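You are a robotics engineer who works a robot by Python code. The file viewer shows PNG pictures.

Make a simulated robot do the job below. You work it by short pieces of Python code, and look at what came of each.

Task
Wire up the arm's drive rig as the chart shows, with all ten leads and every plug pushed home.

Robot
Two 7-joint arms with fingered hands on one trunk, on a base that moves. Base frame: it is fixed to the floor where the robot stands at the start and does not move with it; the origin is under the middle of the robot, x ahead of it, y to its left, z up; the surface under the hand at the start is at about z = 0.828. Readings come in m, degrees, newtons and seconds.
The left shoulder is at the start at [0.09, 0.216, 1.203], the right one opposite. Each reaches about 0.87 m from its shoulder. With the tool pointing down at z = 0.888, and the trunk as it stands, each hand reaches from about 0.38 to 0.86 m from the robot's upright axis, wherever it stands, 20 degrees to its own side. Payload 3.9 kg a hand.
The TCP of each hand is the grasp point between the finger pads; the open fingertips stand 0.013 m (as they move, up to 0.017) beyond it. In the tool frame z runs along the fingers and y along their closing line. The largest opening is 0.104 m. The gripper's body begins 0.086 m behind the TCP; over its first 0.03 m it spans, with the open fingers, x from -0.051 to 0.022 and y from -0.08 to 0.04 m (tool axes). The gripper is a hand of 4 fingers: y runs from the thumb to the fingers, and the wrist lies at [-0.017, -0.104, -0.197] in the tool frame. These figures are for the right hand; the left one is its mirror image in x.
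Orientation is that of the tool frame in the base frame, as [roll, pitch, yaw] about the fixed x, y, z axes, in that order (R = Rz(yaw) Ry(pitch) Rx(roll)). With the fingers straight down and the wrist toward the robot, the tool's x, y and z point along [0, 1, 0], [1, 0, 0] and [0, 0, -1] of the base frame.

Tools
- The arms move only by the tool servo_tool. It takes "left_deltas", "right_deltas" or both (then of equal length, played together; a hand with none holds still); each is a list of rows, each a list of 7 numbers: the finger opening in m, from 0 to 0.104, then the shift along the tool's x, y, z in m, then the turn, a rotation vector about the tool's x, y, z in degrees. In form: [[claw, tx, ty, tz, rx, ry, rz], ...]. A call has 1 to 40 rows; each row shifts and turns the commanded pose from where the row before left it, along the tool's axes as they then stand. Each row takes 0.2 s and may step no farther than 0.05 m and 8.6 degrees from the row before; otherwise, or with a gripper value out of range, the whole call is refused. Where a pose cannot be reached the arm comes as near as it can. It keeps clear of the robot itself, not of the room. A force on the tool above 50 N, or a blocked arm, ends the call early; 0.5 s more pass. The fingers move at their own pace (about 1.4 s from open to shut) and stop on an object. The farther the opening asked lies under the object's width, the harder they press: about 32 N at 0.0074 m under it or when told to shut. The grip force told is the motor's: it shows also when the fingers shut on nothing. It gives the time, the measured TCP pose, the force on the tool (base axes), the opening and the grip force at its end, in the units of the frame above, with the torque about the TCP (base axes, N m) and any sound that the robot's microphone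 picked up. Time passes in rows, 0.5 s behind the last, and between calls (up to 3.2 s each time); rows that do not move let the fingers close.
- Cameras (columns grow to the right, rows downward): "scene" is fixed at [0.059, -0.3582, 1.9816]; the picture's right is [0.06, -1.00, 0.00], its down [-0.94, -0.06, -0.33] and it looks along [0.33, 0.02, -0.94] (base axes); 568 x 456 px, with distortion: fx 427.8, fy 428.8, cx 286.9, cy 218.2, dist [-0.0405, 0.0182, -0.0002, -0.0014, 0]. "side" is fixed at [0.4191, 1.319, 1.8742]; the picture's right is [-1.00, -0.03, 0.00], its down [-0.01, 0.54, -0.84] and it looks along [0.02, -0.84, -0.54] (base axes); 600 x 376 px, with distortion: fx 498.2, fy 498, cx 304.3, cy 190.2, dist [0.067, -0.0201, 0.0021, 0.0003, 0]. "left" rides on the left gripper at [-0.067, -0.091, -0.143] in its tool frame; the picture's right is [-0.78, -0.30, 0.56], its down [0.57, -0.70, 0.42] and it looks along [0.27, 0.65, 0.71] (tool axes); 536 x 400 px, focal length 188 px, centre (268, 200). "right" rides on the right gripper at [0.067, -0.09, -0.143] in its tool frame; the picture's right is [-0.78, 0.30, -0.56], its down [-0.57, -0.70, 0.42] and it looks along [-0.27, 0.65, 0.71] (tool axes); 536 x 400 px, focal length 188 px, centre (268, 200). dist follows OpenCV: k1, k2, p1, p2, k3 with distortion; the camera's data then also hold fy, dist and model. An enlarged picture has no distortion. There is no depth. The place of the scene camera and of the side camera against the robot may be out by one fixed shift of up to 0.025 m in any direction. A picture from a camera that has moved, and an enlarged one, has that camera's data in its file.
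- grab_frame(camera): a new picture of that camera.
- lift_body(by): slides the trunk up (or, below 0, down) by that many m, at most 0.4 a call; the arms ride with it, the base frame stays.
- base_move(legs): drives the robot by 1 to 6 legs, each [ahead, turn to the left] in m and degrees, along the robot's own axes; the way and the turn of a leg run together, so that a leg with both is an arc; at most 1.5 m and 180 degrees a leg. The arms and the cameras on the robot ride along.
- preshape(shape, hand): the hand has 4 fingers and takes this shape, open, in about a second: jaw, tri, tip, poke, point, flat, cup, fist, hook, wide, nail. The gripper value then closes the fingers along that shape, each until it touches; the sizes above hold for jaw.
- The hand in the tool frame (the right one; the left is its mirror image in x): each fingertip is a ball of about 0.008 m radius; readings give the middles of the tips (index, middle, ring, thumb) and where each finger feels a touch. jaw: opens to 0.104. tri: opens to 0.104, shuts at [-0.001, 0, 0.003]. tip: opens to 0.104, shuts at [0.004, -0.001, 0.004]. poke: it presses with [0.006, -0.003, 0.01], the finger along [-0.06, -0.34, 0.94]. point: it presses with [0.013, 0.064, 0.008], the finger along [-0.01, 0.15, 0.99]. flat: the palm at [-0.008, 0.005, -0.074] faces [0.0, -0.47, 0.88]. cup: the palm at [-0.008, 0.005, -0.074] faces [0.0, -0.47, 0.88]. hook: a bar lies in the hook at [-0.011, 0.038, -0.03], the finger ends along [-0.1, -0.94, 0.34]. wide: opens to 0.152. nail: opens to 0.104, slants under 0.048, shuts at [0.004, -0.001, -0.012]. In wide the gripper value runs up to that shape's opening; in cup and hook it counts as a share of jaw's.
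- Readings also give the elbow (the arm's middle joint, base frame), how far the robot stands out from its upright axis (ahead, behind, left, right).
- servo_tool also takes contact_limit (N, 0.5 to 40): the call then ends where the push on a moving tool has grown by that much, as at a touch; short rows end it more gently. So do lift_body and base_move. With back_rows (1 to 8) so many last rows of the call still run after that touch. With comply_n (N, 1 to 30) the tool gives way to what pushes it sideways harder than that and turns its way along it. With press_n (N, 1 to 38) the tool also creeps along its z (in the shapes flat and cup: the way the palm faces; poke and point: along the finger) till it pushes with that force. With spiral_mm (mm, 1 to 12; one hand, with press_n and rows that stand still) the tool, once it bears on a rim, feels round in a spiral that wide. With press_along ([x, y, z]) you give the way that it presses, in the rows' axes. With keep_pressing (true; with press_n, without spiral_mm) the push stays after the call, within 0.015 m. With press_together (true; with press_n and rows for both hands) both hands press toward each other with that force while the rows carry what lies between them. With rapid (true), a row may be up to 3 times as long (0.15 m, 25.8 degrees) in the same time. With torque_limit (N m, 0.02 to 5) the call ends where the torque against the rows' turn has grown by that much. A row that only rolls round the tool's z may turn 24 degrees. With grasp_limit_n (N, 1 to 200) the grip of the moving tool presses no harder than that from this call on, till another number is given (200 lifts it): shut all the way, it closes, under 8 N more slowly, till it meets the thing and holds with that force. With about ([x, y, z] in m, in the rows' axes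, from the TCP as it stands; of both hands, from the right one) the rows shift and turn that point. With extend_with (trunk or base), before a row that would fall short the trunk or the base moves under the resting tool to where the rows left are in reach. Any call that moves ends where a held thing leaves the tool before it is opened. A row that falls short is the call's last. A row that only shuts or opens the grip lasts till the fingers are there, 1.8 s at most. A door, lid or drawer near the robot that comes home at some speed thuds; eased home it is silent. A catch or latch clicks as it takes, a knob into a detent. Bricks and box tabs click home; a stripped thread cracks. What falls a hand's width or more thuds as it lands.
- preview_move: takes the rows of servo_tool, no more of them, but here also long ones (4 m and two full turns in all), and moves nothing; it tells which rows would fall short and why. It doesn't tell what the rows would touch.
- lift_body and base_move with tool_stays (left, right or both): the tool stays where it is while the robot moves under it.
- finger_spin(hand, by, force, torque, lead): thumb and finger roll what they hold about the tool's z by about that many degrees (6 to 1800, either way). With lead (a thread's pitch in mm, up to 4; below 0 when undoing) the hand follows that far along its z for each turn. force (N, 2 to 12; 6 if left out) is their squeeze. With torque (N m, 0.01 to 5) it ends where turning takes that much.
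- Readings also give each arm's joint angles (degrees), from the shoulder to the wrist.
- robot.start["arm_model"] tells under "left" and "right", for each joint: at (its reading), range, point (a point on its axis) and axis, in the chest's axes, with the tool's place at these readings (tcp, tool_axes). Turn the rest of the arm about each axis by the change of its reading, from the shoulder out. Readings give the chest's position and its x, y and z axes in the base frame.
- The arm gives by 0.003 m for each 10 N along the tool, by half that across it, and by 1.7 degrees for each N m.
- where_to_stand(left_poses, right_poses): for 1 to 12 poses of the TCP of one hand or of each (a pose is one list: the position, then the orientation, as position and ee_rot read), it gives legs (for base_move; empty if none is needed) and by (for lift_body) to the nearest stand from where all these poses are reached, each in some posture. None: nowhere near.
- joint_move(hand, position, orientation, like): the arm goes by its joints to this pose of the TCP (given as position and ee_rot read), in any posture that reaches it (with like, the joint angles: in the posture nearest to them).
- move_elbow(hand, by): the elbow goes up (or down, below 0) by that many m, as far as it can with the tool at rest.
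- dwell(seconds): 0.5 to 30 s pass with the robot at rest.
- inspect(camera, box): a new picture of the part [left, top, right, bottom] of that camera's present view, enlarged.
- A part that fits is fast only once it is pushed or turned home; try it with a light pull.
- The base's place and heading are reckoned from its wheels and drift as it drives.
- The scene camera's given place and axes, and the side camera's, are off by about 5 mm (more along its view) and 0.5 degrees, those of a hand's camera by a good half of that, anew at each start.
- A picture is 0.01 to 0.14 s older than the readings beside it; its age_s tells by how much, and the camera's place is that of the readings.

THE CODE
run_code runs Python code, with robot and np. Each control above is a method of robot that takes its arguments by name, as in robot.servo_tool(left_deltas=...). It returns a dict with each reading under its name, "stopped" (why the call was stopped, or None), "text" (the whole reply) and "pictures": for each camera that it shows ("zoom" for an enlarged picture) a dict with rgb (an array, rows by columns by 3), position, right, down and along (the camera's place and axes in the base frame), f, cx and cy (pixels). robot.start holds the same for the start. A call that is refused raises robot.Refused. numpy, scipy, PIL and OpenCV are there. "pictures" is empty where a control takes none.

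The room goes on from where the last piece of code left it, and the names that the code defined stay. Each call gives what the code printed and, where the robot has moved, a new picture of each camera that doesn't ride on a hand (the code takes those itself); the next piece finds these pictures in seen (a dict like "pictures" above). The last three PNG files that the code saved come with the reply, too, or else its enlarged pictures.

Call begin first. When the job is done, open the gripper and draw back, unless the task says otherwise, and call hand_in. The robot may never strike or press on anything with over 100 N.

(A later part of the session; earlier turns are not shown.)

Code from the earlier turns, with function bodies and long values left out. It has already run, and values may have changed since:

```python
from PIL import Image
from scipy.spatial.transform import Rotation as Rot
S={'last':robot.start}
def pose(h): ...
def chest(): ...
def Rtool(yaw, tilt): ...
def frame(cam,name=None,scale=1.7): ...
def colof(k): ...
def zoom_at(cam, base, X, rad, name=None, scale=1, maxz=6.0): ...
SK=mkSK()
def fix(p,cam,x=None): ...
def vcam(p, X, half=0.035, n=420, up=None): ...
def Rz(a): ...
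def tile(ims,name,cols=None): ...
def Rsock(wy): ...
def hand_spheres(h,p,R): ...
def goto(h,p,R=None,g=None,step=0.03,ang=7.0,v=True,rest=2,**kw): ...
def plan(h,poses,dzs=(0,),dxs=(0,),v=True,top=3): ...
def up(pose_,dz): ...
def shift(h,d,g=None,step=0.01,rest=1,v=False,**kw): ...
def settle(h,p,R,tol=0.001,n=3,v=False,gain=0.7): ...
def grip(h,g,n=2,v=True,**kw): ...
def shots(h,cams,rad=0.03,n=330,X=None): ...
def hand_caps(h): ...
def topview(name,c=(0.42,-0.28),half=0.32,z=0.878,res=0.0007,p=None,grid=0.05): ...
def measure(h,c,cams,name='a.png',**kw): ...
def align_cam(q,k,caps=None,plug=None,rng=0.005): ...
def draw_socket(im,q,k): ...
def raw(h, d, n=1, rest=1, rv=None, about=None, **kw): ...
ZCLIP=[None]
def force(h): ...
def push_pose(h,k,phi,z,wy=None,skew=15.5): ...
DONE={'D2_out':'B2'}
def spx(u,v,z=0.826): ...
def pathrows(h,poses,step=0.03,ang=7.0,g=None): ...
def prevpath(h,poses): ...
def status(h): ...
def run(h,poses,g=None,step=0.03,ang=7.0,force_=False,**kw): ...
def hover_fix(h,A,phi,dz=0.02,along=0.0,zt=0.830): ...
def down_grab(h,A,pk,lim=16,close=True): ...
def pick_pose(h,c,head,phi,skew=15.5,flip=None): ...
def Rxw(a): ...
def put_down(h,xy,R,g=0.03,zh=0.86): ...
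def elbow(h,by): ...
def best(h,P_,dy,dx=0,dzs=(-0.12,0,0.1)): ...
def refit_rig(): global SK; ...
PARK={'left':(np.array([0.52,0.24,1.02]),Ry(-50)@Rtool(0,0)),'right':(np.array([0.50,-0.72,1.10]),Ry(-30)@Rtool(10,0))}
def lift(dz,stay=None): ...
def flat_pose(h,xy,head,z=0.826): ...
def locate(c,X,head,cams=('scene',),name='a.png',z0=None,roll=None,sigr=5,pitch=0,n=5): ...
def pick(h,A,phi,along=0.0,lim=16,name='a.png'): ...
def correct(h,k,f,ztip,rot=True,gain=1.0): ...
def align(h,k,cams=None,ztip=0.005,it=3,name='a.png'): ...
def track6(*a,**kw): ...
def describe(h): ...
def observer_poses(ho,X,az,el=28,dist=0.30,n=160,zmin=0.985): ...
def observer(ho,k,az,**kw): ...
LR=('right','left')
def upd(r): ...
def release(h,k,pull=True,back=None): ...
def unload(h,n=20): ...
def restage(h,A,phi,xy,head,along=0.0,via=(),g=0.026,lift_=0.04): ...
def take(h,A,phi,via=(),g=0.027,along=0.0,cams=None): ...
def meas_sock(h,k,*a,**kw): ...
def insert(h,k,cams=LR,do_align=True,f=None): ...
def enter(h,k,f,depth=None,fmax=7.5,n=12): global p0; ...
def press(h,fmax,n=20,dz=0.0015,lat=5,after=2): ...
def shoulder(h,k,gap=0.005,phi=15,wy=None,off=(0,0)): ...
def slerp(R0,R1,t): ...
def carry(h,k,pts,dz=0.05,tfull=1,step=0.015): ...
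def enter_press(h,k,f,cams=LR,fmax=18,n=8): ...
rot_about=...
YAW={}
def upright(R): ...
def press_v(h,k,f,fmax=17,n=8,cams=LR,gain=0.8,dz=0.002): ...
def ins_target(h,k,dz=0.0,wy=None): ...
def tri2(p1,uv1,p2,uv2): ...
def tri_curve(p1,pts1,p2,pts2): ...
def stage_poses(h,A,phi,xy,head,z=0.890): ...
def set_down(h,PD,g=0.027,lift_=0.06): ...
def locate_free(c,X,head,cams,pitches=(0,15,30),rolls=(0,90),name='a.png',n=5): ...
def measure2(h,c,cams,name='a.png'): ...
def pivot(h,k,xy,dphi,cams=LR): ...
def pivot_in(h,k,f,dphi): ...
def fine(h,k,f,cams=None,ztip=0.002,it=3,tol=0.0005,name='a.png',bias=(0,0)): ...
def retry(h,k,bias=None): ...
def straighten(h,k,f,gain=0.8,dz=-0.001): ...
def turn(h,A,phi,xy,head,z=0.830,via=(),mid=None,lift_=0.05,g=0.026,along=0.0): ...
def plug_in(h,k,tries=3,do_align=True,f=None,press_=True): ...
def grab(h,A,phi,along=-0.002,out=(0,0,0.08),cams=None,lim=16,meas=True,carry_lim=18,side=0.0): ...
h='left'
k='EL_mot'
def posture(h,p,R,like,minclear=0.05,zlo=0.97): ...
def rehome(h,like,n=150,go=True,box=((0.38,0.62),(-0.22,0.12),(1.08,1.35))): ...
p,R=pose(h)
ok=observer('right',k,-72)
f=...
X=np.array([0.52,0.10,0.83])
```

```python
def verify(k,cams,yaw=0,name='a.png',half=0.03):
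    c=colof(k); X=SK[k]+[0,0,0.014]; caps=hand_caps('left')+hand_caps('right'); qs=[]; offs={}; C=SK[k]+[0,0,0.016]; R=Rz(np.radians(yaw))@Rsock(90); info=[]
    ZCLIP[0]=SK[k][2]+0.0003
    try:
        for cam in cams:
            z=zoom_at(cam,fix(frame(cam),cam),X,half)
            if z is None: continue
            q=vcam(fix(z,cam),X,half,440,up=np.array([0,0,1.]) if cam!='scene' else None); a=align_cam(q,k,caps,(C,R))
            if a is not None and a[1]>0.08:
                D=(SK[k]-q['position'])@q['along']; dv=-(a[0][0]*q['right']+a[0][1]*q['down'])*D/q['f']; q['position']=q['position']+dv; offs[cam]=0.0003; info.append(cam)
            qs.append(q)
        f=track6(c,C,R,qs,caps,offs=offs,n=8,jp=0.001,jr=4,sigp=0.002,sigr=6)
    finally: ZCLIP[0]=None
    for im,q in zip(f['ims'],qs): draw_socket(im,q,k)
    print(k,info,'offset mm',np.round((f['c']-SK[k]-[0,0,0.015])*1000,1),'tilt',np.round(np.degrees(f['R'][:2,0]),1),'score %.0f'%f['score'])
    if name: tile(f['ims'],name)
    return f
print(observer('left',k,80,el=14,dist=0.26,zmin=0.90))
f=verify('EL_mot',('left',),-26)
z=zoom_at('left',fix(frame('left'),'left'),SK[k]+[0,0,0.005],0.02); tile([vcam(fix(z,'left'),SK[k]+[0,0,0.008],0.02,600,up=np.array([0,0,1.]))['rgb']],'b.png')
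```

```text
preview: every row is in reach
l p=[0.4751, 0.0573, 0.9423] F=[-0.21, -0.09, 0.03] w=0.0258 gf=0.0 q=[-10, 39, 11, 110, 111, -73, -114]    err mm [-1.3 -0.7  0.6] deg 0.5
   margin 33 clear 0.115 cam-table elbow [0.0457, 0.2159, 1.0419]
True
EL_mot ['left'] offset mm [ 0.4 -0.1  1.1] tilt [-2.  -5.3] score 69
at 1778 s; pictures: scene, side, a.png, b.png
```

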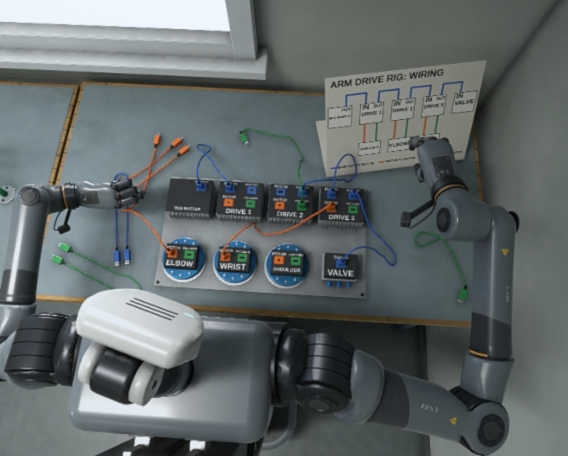

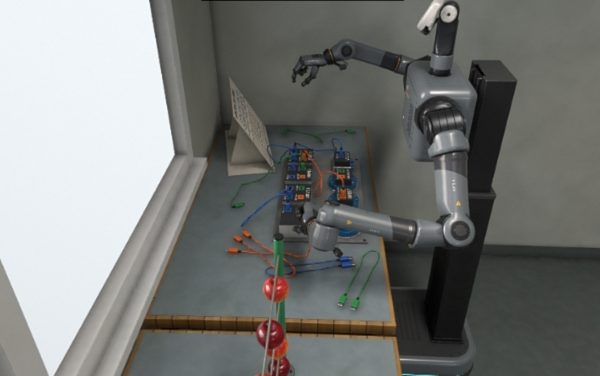

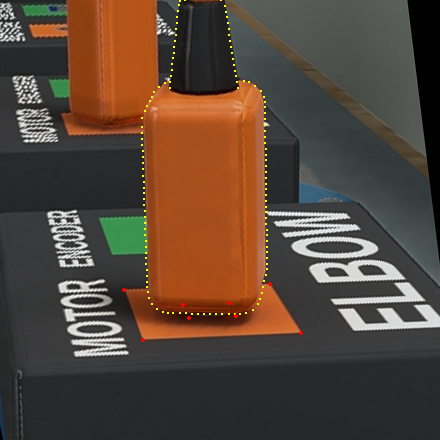

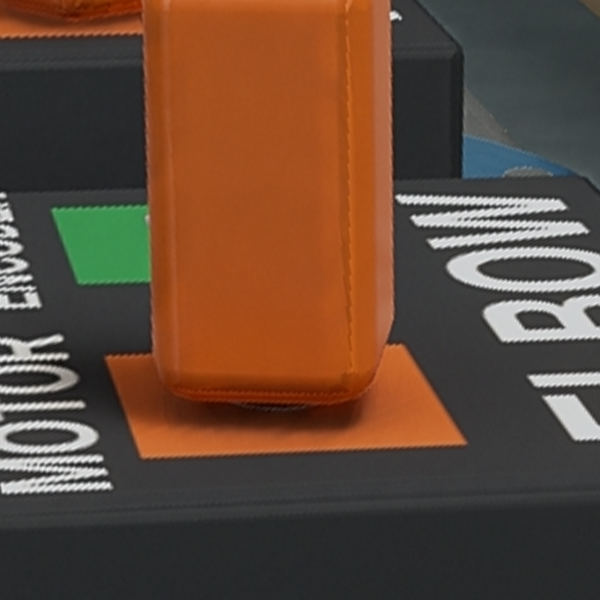

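```python
OBS_L=pose('left')
shift(h,[-0.02,0.03,0.10],step=0.02)
lift(0.15,'both')
def shoulder_pose(h,k,yaw=0,phi=20,gap=0.001):
    PP=push_pose(h,k,phi,0.041+gap); return rot_about(PP,SK[k],yaw)
PP=shoulder_pose(h,k,-26,25)
pre=(PP[0]-0.03*PP[1][:,2]+[0,0,0.015],PP[1])
via=[(np.array([0.33,0.08,1.04]),slerp(pose(h)[1],PP[1],0.6))]
ok=prevpath(h,via+[pre,PP]) and run(h,via+[pre],g=0.026)
if ok:
    r=goto(h,*PP,step=0.008,contact_limit=3); settle(h,*PP,v=True)
    tile(shots(h,['left','side','scene'],rad=0.04,n=450,X=SK[k]+[0,0,0.03]),'a.png')
```

```text
chest z 1.4086 L [0.4558, 0.0879, 1.0414] R [0.4974, -0.6207, 1.1481] None
preview: every row is in reach
preview: every row is in reach
l p=[0.3149, -0.0414, 0.9665] F=[0.29, -0.4, -0.71] w=0.0243 gf=0.1 q=[-29, 41, -14, 133, 70, -59, -93]    err mm [-0.4 -0.2 -0.7] deg 0.4
   margin 11 clear 0.148 palm-motors elbow [-0.0487, 0.2053, 1.2075]
l p=[0.3284, -0.0485, 0.9261] F=[0.41, 0.21, -0.02] w=0.0243 gf=0.0 q=[-25, 38, -18, 124, 69, -58, -96]    err mm [ 2.  -1.   1.1] deg 0.3
settled err mm [-0.8  0.2  0.1]
at 1790 s; pictures: scene, side, a.png
```

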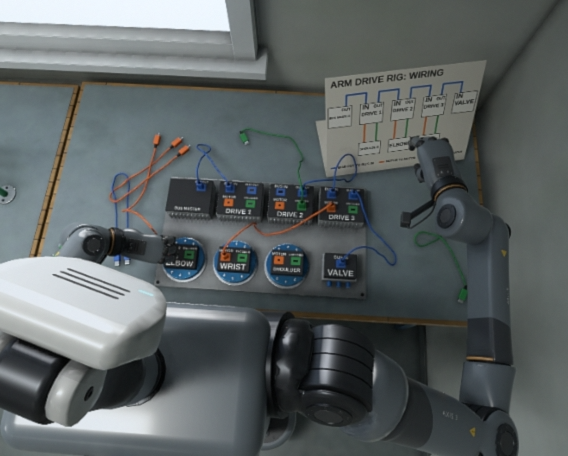

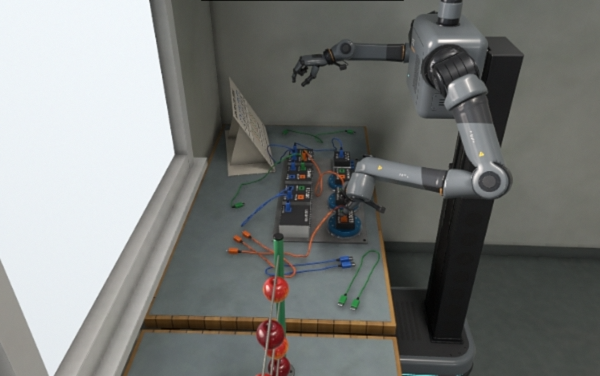

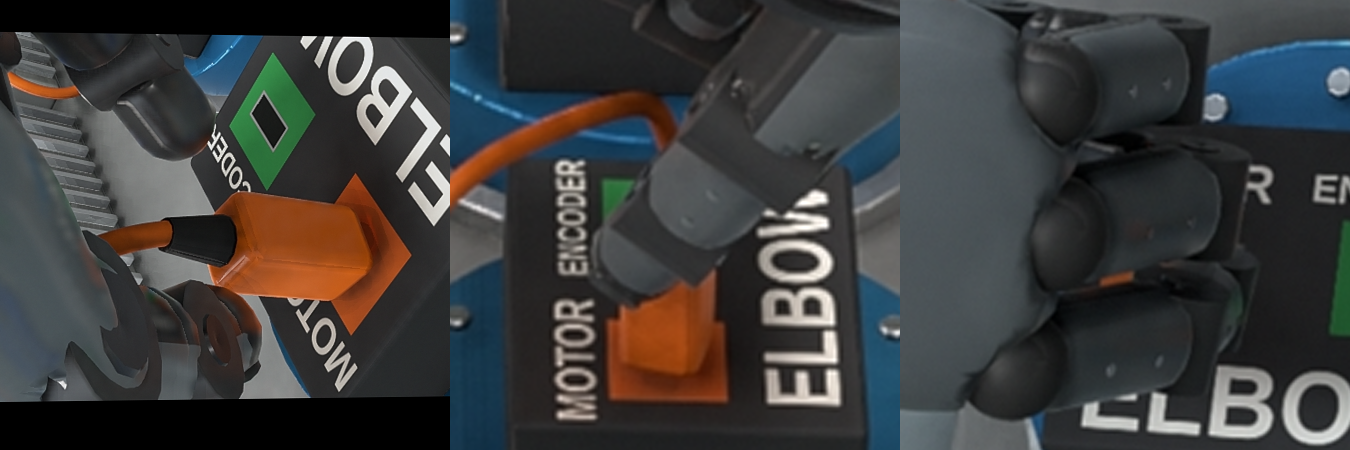

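```python
raw(h,[0,0,-0.002],1,1); grip(h,0.0,n=3,grasp_limit_n=5)
press(h,18)
ims=shots(h,['left'],rad=0.025,n=450,X=SK[k]+[0,0,0.015])
unload(h); grip(h,0.035,n=2,v=False)
ims+=shots(h,['left'],rad=0.025,n=450,X=SK[k]+[0,0,0.015]); tile(ims,'c.png')
r=goto(h,*pre,step=0.008,contact_limit=2.5); r=shift(h,[-0.01,0.02,0.07],step=0.012,contact_limit=2.5,v=True)
if not r['stopped']:
    run(h,[(np.array([0.42,0.10,1.04]),OBS_L[1])]); lift(-0.15,'both'); run(h,[OBS_L])
    f=verify('EL_mot',('left',),-26)
    z=zoom_at('left',fix(frame('left'),'left'),SK[k]+[0,0,0.005],0.02); tile([vcam(fix(z,'left'),SK[k]+[0,0,0.008],0.02,600,up=np.array([0,0,1.]))['rgb']],'b.png')
```

```text
l p=[0.3247, -0.0468, 0.9241] F=[-0.36, -0.26, 1.04] w=0.0018 gf=3.0 q=[-25, 38, -18, 124, 69, -58, -98]   [' [[-0.0066, 0.0019, 0.007], -, -, [-0.0011, -0.0062, 0.0038]]']
press -0.3:5(-1,-0) -1.2:7(-1,-1) -2.6:10(-2,-1) -2.9:11(-2,-2) -2.9:15(-2,-0) -3.0:16(-2,-1) -3.1:18(-2,-1)
l p=[0.3169, -0.0408, 0.9665] F=[-0.25, 0.11, -0.16] w=0.0358 gf=0.0 q=[-29, 41, -14, 133, 71, -59, -93]    err mm [ 1.6  0.4 -0.7] deg 0.2
l p=[0.3065, -0.0208, 1.0371] F=[-0.5, 0.1, 0.9] w=0.0358 gf=0.0 q=[-35, 41, -1, 143, 76, -68, -90]    err mm [-0.4  0.   0.6] deg 0.2
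preview: every row is in reach
l p=[0.4195, 0.099, 1.0389] F=[-0.11, 0.23, -0.06] w=0.0359 gf=0.0 q=[-18, 35, 17, 106, 112, -80, -124]    err mm [-0.5 -1.  -1.1] deg 0.8
   margin 34 clear 0.162 fore-pole elbow [0.0019, 0.1991, 1.1829]
chest z 1.2571 L [0.4196, 0.0996, 1.0388] R [0.4975, -0.6197, 1.1498] None
preview: every row is in reach
l p=[0.4735, 0.0571, 0.9427] F=[0.67, 0.26, -0.29] w=0.0359 gf=0.0 q=[-10, 37, 12, 110, 109, -75, -113]    err mm [-1.6 -0.2  0.4] deg 0.2
   margin 33 clear 0.114 cam-table elbow [0.0473, 0.2055, 1.0306]
EL_mot ['left'] offset mm [0.2 0.2 0.1] tilt [-1.1 -3.7] score 74
at 1816 s; pictures: scene, side, c.png, a.png, b.png
```

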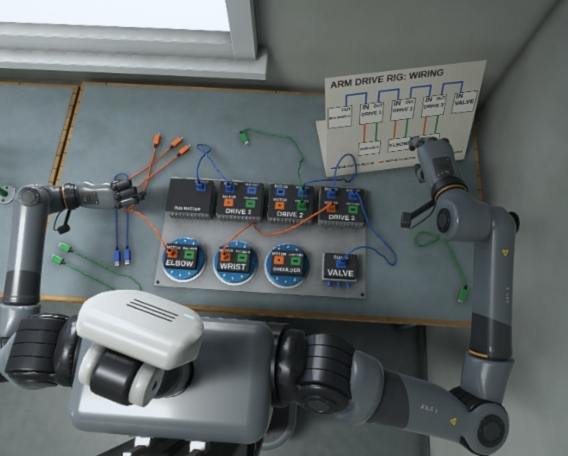

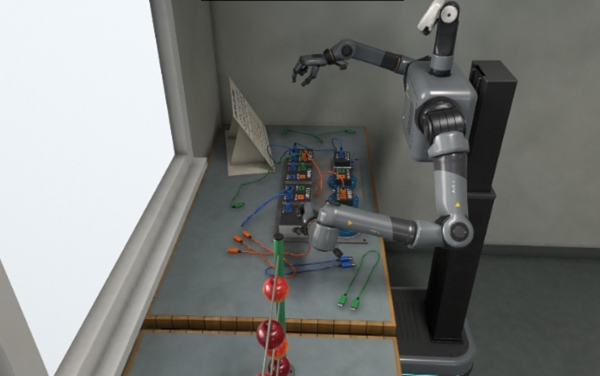

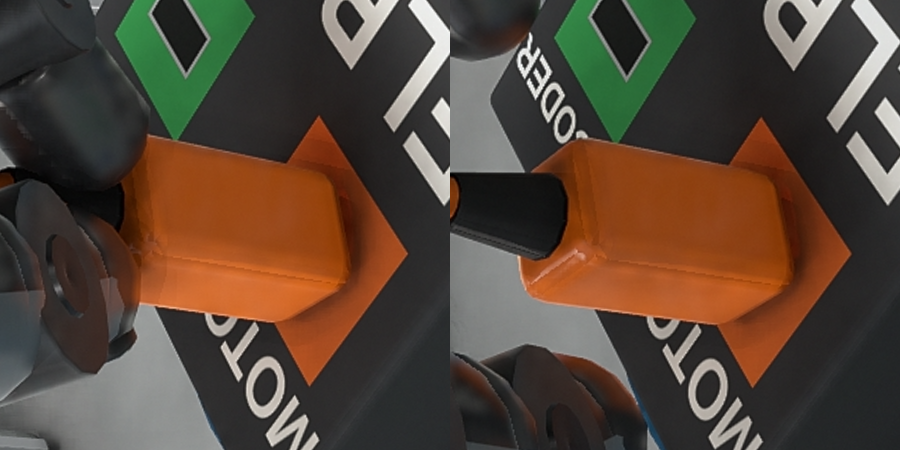

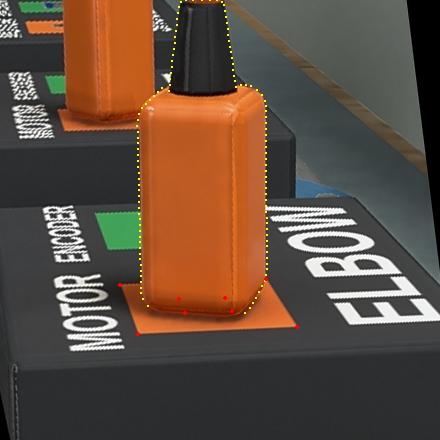

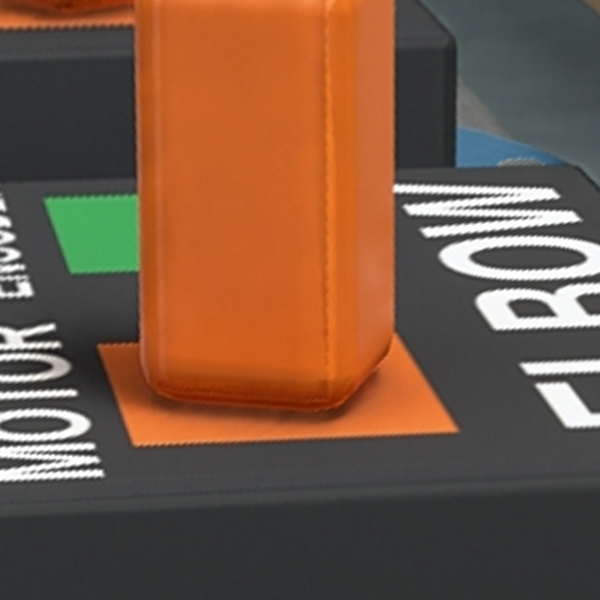

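```python
def check(keys,cam,name='a.png',yaws={}):
    ims=[]; out={}
    for k_ in keys:
        try:
            f=verify(k_,(cam,),yaws.get(k_,0),name=None); ims.append(f['ims'][0]); out[k_]=(f['c'][2]-SK[k_][2]-0.015)*1000
        except Exception as e: print(k_,'fail',repr(e)[:80])
    if ims: tile(ims,name,cols=min(3,len(ims)))
    return out
PY={'WR_mot':39,'EL_mot':-15,'D3_mot':-8}
shift(h,[-0.02,0.02,0.08],step=0.02)
print(observer('left','D1_in',140,el=17,dist=0.27,zmin=0.94))
check(['M_out','D1_in','D2_out','D2_enc','D3_in','D3_mot'],'left','a.png',PY)
frame('left','b.png')
```

```text
preview: every row is in reach
l p=[0.4506, -0.1154, 1.037] F=[-0.12, -0.32, -0.25] w=0.0359 gf=0.0 q=[-20, 14, 1, 127, 117, -54, -107]    err mm [ 1.2 -0.1 -1.6] deg 0.6
   margin 17 clear 0.067 cam-motors elbow [-0.0114, 0.0924, 0.9869]
True
M_out [] offset mm [0. 0. 1.] tilt [0. 0.] score 0
M_out fail IndexError('list index out of range')
D1_in ['left'] offset mm [ 0.1  0.7 -0.1] tilt [ 5.2 -4.6] score 69
D2_out ['left'] offset mm [-0.2  0.2 -0.2] tilt [-0.3  0.6] score 68
D2_enc ['left'] offset mm [0.7 0.4 0.4] tilt [-2.6 -1. ] score 72
D3_in ['left'] offset mm [-0.5 -0.   0.1] tilt [-0.5  0.9] score 55
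D3_mot ['left'] offset mm [0.3 0.3 0.1] tilt [-0.2 -0.7] score 43
at 1820 s; pictures: scene, side, a.png, b.png
```

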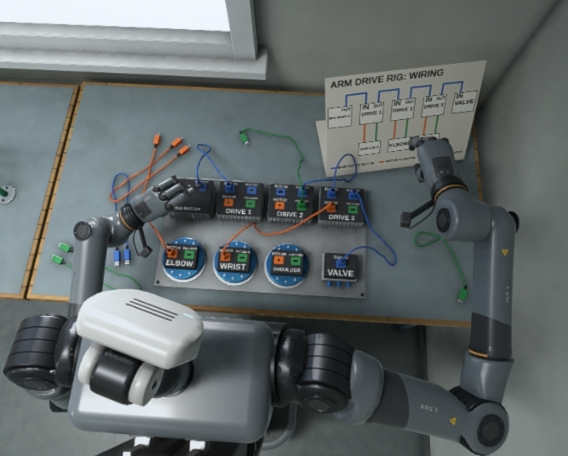

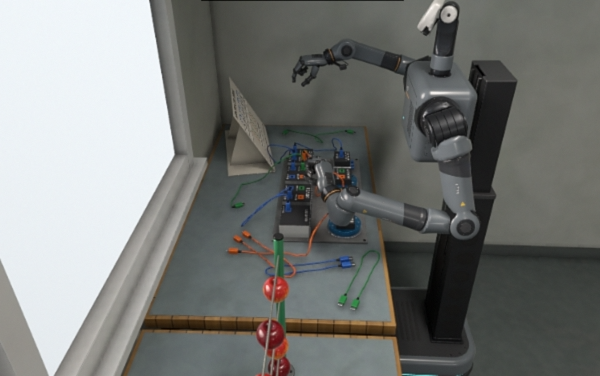

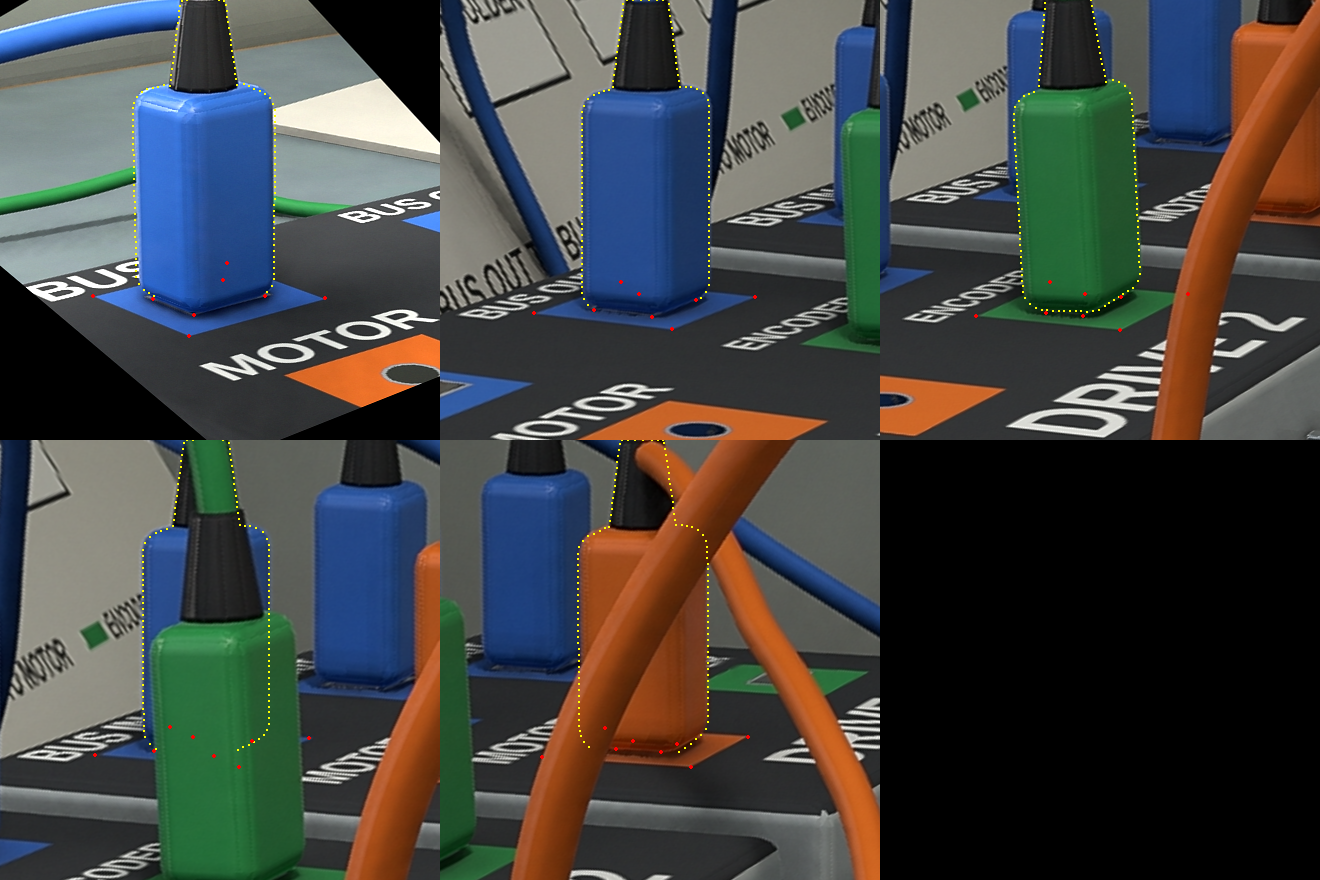

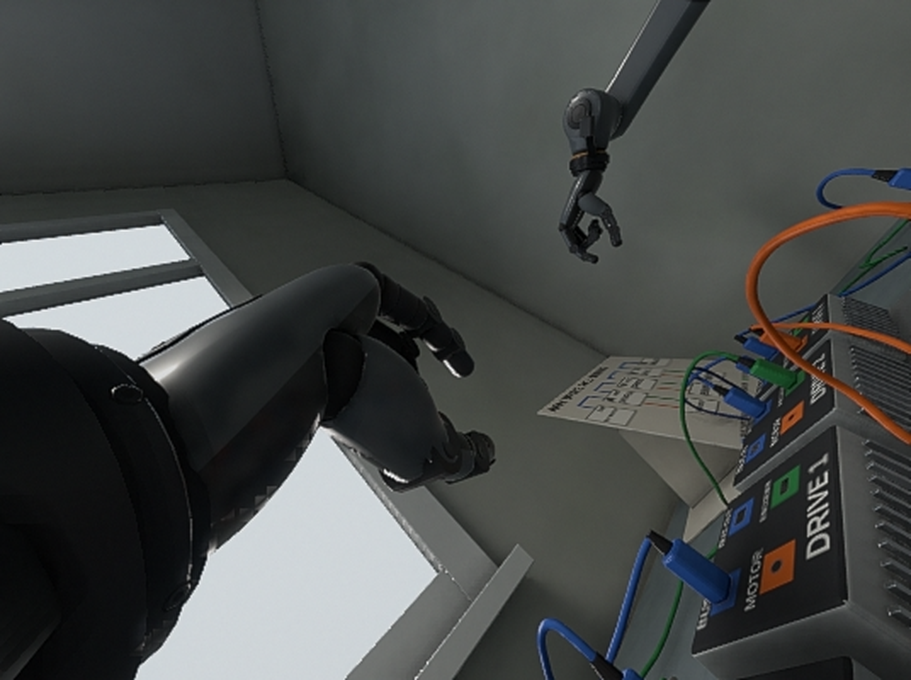

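```python
def release(h,k,pull=False,back=None,seat=13):
    if seat and force(h)[2]<seat: press(h,seat,n=4)
    unload(h)
    grip(h,0.028,n=2,v=False); p,R=pose(h); d=-R[:,2]+np.array([0,0,0.6]); d/=np.linalg.norm(d)
    r=shift(h,d*0.05,step=0.008,contact_limit=3)
    if not r['stopped']: r=shift(h,(d*0.05+[0,0,0.05]) if back is None else back,step=0.02,contact_limit=3)
    DONE[k]=True; print('done:',len(DONE),r['stopped']); return not r['stopped']
r=shift(h,[0.0,0.03,0.09],step=0.015,contact_limit=2.5,v=True)
A=locate('o',(0.658,-0.022),-42,cams=('scene','side'),name='b.png')
pk,PD=stage_poses(h,A,65,(0.705,0.275),12,0.830)
plan(h,[up(pk,0.08),pk,up(pk,0.08),(np.array([0.64,0.14,0.98]),slerp(pk[1],PD[1],0.5)),up(PD,0.04),PD],top=3)
print(S['last']['left_joint angles'])
```

```text
l p=[0.4516, -0.0858, 1.1262] F=[0.4, 0.1, 0.5] w=0.0359 gf=0.1 q=[-17, 20, 9, 137, 116, -48, -91]    err mm [ 1.  -0.4 -0.8] deg 0.1
  roll 0 score 148; -> o [ 0.6538 -0.0231  0.8258] head -43.2 pitch -0.5 bank 1.7 roll 0 ['scene', 'side'] off [ 0.  -0.1  0.1  0.5]
  dz 0 dx 0 margin 10 q0 [  19   -9   11   98  153   78 -118] q1 [ 52  12  52  37 118  67 -71] clear 0.043 cam-sill body 0.002
  dz 0 dx 0 margin 5 q0 [ 21   7 -19  90 -17 -83  95] q1 [ 57  17  -5   7 -20 -63 138] clear 0.043 cam-sill body 0.052
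  dz 0 dx 0 margin -1 q0 [  83   53  -99   86 -127   61  -41] q1 [  65   28  -90    5 -109   60  -53] clear 0.043 cam-sill body 0.214
[-17.7, 20.8, 9.2, 137.9, 116.9, -48.7, -91.0]
at 1825 s; pictures: scene, side, b.png
```

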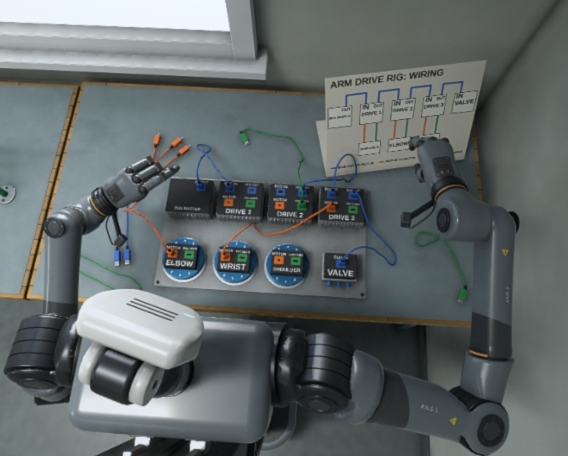

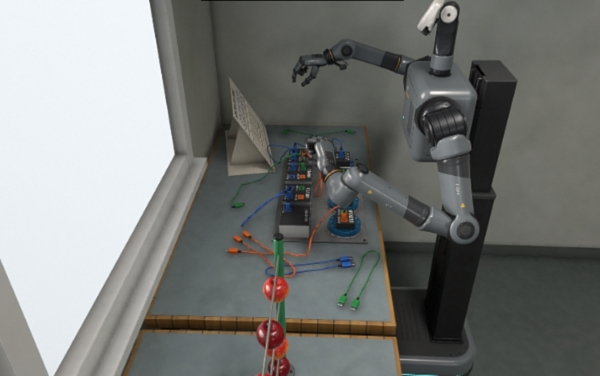

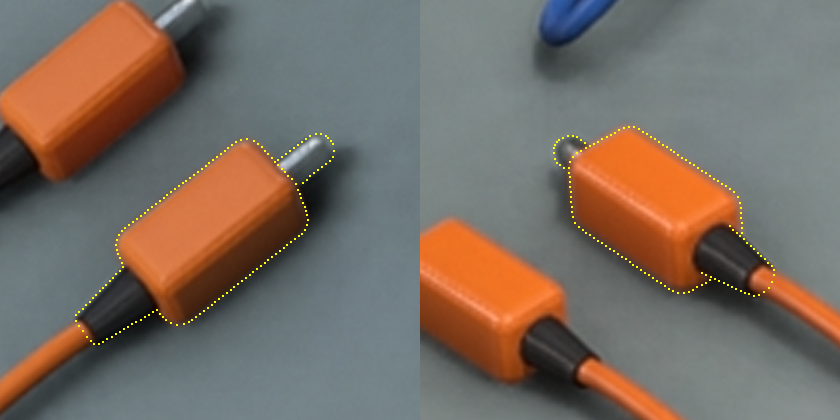

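```python
lift(-0.04,'both')
pk,PD=stage_poses(h,A,65,(0.665,0.275),0,0.830)
run(h,[(np.array([0.52,0.05,1.10]),Rtool(-20,0)@Rot.from_euler('x',30,degrees=True).as_matrix())]); elbow(h,-0.05)
ok=turn(h,A,65,(0.665,0.275),0,via=[(np.array([0.61,0.02,1.03]),pk[1])],mid=[(0.63,0.03,0.96),(0.60,0.16,1.0),(0.62,0.26,0.93)],g=0.025); print(ok)
if ok: run(h,[(np.array([0.50,0.22,1.08]),Rtool(20,0))])
topview('b.png',c=(0.52,0.08),half=0.26,res=0.0006,z=0.825)
```

```text
chest z 1.2192 L [0.4528, -0.0853, 1.1278] R [0.4991, -0.6214, 1.1506] None
preview: left hand would fall short: row 3, 4, 5, 6 (row 3: joint 1, 5 at its end (1 is at the shoulder); short by 0.026 m and 21.0 degrees; another posture of the arm reaches the last pose; with extend_with the robot looks for a place from which the rows are in reach)
elbow [0.0283, 0.0726, 0.9361] [-13, 8, 12, 142, 102, -57, -77] None
preview: left hand would fall short: row 3, 4, 5, 6, 7, 8, 9, 10, 11, 12, 13, 14, 15, 16, 17, 18 (row 3: joint 4, 5 at its end (1 is at the shoulder); short by 0.017 m and 12.0 degrees; another posture of the arm reaches the last pose; with extend_with the robot looks for a place from which the rows are in r
False
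at 1827 s; pictures: scene, side, b.png
```

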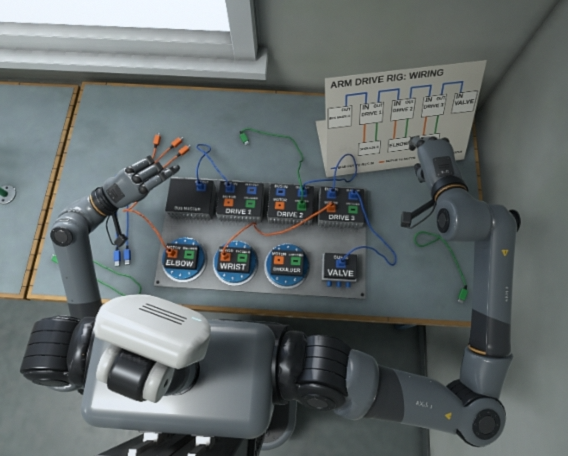

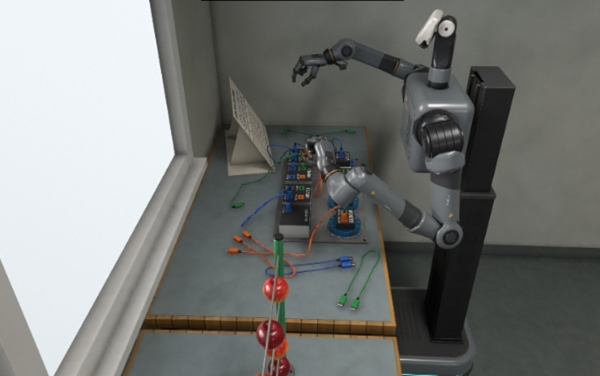

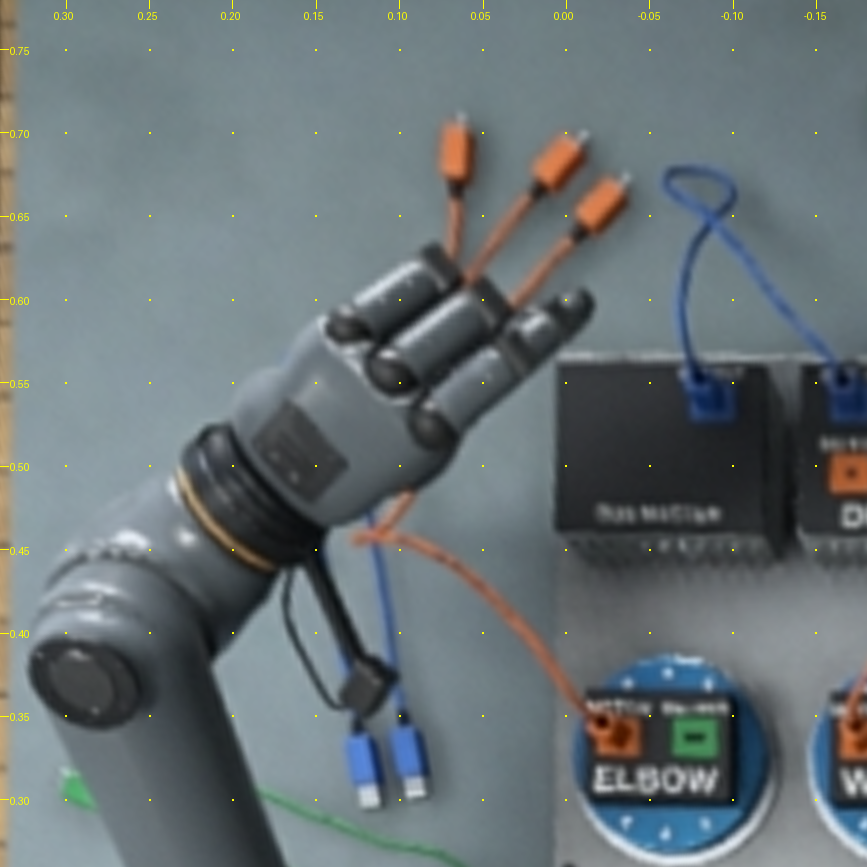

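```python
ok=posture(h,[0.62,0.02,1.08],pk[1],[28,25,-20,100,-5,-95,105],zlo=1.02)
if ok: ok=turn(h,A,65,(0.665,0.275),0,mid=[(0.63,0.03,0.96),(0.61,0.16,1.0),(0.63,0.26,0.93)],g=0.025); print(ok)
if ok: run(h,[(np.array([0.52,0.22,1.08]),Rtool(20,0))])
topview('b.png',c=(0.52,0.08),half=0.26,res=0.0006,z=0.825)
```

```text
[  36.   25.  -17.  111.    5. -112.   94.] e 0.0046 m 3 (np.float64(0.0660508747240533), 'upper-table') body 0.072 lo 1.010
at 1827 s; pictures: b.png
```

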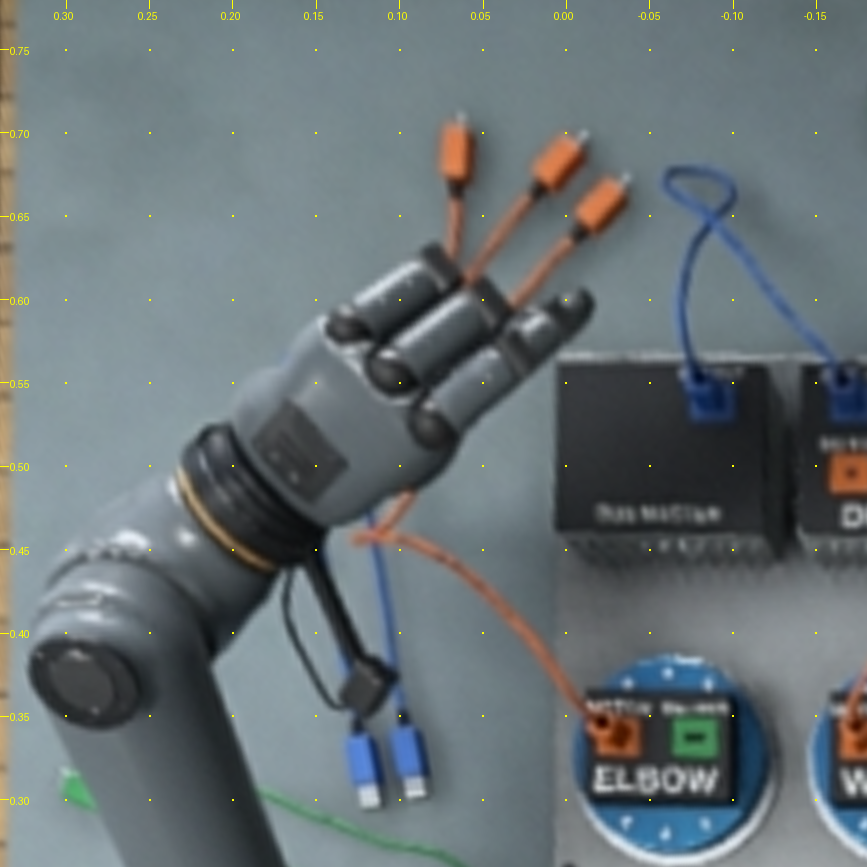

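```python
topview('a.png',(0.5,-0.05),0.40,0.83,0.0008)
s_=frame('side'); Image.fromarray(s_['rgb']).resize((1200,752)).save('b.png')
s_=frame('scene'); Image.fromarray(s_['rgb']).resize((1136,912)).save('c.png')
print(A['c'],A['head'],pk)
```

```text
[ 0.6538 -0.0231  0.8258] -43.18572290314042 (array([ 0.6496, -0.02  ,  0.8324]), array([[-0.818 ,  0.4768,  0.3218],
       [ 0.4013,  0.8738, -0.2746],
       [-0.4121, -0.0955, -0.9061]]))
at 1827 s; pictures: a.png, b.png, c.png
```

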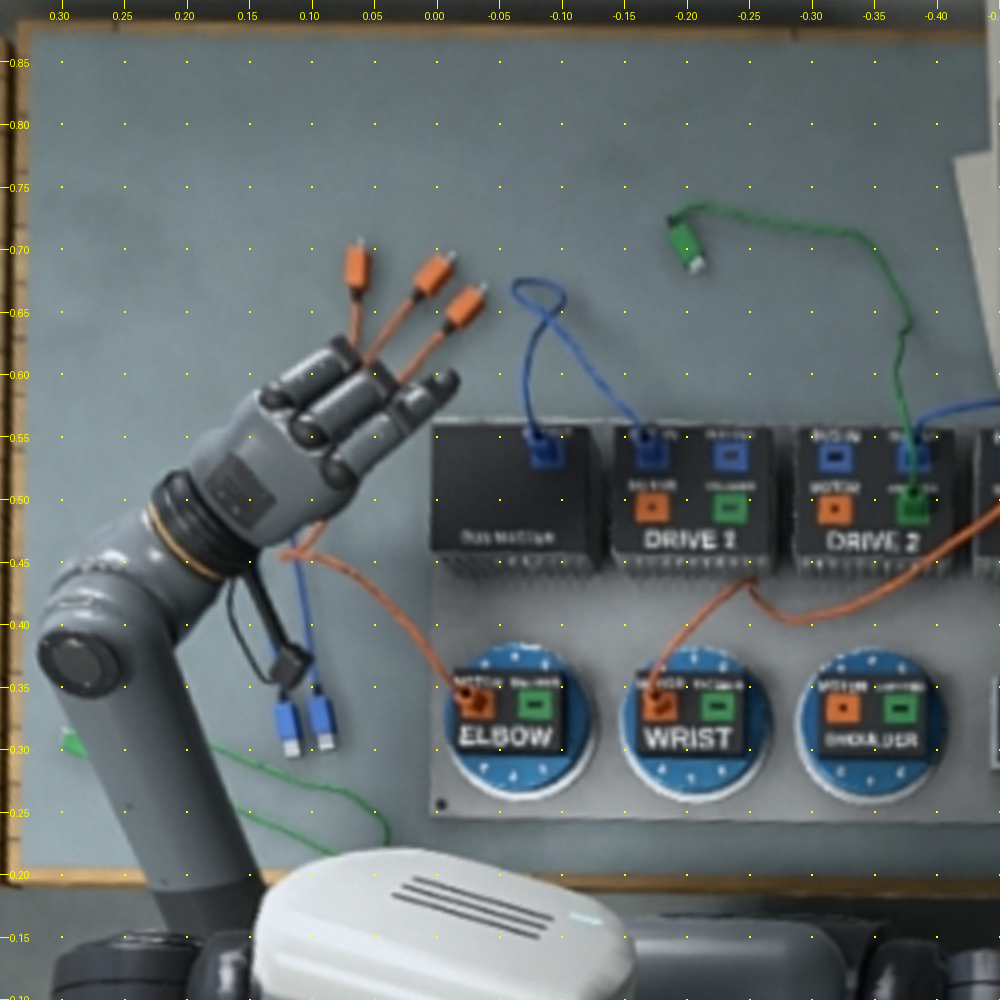

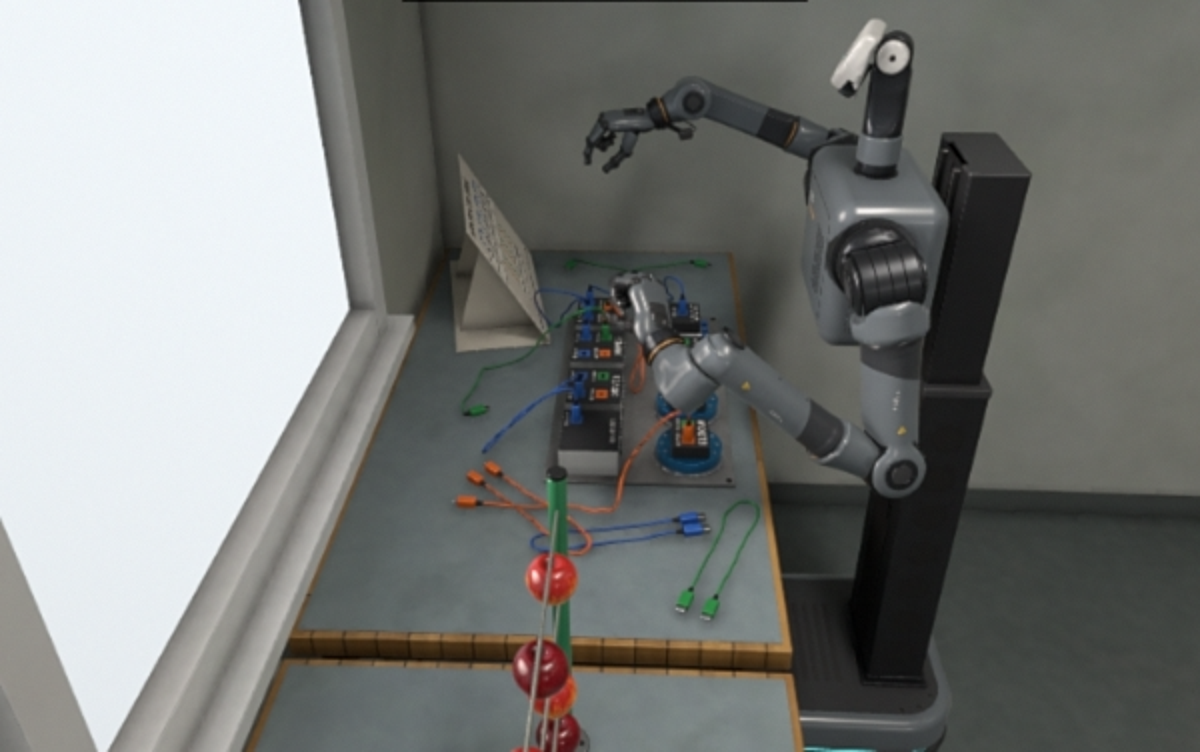

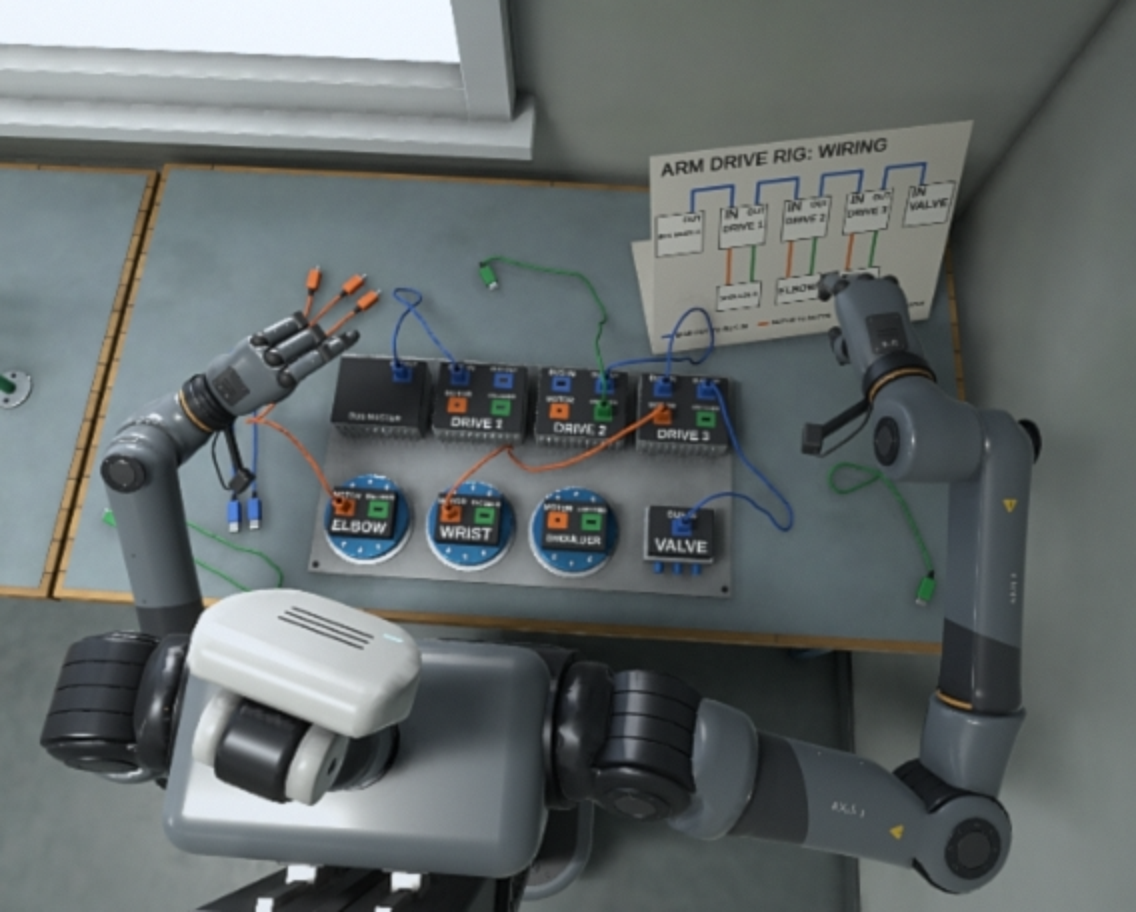

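```python
h='left'
print(S['last']['left_joint angles'],S['last']['right_joint angles'],chest()[0])
pk,PD=stage_poses(h,A,65,(0.665,0.275),0,0.830)
mid=[(0.63,0.03,0.96),(0.61,0.16,1.0),(0.63,0.26,0.93)]
M=[(np.array(m,float),slerp(pk[1],PD[1],(i+1)/(len(mid)+1))) for i,m in enumerate(mid)]
c_=plan(h,[up(pk,0.15),up(pk,0.07),pk,up(pk,0.05)]+M+[up(PD,0.03),PD],dzs=(0,0.05,0.1,0.15),top=8)
```

```text
[-13.2, 8.4, 12.5, 142.8, 102.9, -57.6, -77.6] [-26.5, 69.3, 43.0, 113.3, -94.1, 44.9, 168.5] [-0.0036 -0.1982  1.2176]
  dz 0 dx 0 margin 35 q0 [  93   62  -98   93 -117   67  -48] q1 [  70   60  -97   56 -116   61  -38] clear 0.044 palm-drives body 0.227
  dz 0.1 dx 0 margin 25 q0 [ 21   7 -19  91 -17 -84  94] q1 [ 34  16   1  38 -24 -63 125] clear 0.044 palm-drives body 0.050
  dz 0.05 dx 0 margin 20 q0 [ 46  51 -58 104  27 -86 132] q1 [ 31  36 -32  58   9 -75 136] clear 0.044 palm-drives body 0.175
  dz 0.05 dx 0 margin 19 q0 [ 24   5 -15  95 -18 -90  89] q1 [ 31  15   6  51 -26 -71 118] clear 0.044 palm-drives body 0.046
  dz 0 dx 0 margin 13 q0 [ 29   2 -11  97 -20 -96  84] q1 [ 31  13  11  59 -28 -77 111] clear 0.033 upper-motors body 0.039
  dz 0 dx 0 margin 12 q0 [ 40  43 -42 106  21 -96 120] q1 [ 29  37 -24  66   6 -82 131] clear 0.044 palm-drives body 0.167
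  dz 0 dx 0 margin 11 q0 [  28  -11   15  106  150   92 -125] q1 [  38   -1   51   75  131   69 -101] clear 0.033 upper-motors body 0.001
  dz 0.05 dx 0 margin 10 q0 [  23  -10   13  103  152   86 -122] q1 [ 37   1  51  66 131  63 -95] clear 0.044 palm-drives body 0.001
at 1827 s; pictures: none, as the robot has not moved
```

```python
lift(0.10)
ok=rehome('left',np.array([25,15,-20,95,-10,-80,100]),box=((0.45,0.64),(-0.1,0.15),(1.10,1.30)))
print(ok,S['last']['left_joint angles'])
```

```text
chest z 1.3155 L [0.4529, -0.0852, 1.2268] R [0.4987, -0.6218, 1.2467] None
0.123 (np.float64(0.1741239085578149), 'upper-table') body 0.07 dev 0.10 [  35.   55.  -24.  125.   55. -100.   91.] [ 0.54 -0.02  1.15]
0.121 (np.float64(0.14358516497608526), 'tcp-drives') body 0.07 dev 0.12 [ 30.  63. -27. 119.  40. -94.  35.] [0.56 0.12 1.12]
l p=[0.54, -0.0236, 1.1457] F=[-0.2, 0.5, -0.4] w=0.0359 gf=0.0 q=[35, 56, -25, 125, 56, -98, 92]    elbow [0.2376, 0.2436, 1.2061]
   margin 17 clear 0.241 upper-pole elbow [0.2376, 0.2436, 1.2061]
True [35.2, 56.8, -25.4, 125.1, 56.5, -98.4, 92.3]
at 1833 s; pictures: scene, side
```

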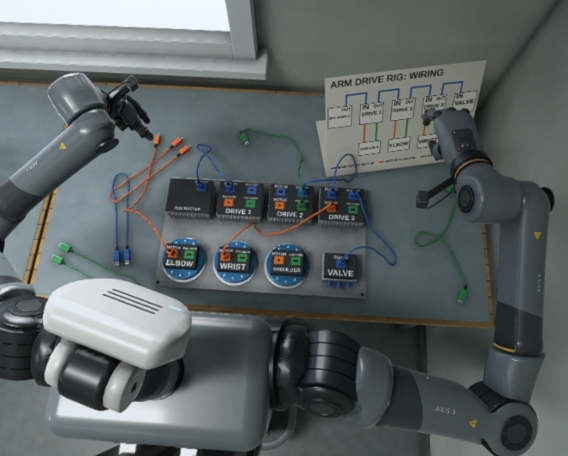

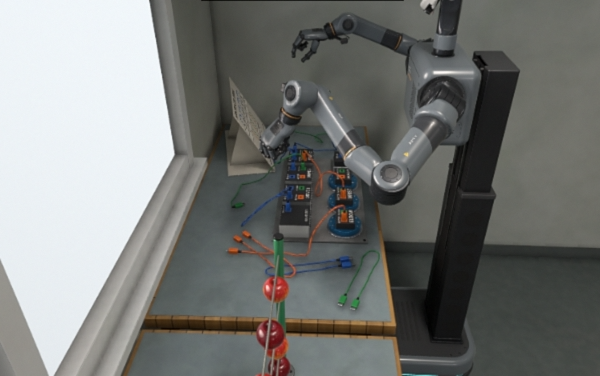

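```python
b_=fix(frame('scene'),'scene'); z_=fix(zoom_at('scene',b_,[0.53,0.10,0.82],0.20),'scene')
topview('a.png',(0.52,0.10),0.23,0.822,0.0005,p=z_)
b2=fix(frame('side'),'side'); z2=zoom_at('side',b2,[0.53,0.10,0.83],0.16,'b.png',2)
z3=zoom_at('left',fix(frame('left'),'left'),[0.54,0.11,0.83],0.15,'c.png',2)
```

```text
at 1833 s; pictures: a.png, b.png, c.png
```

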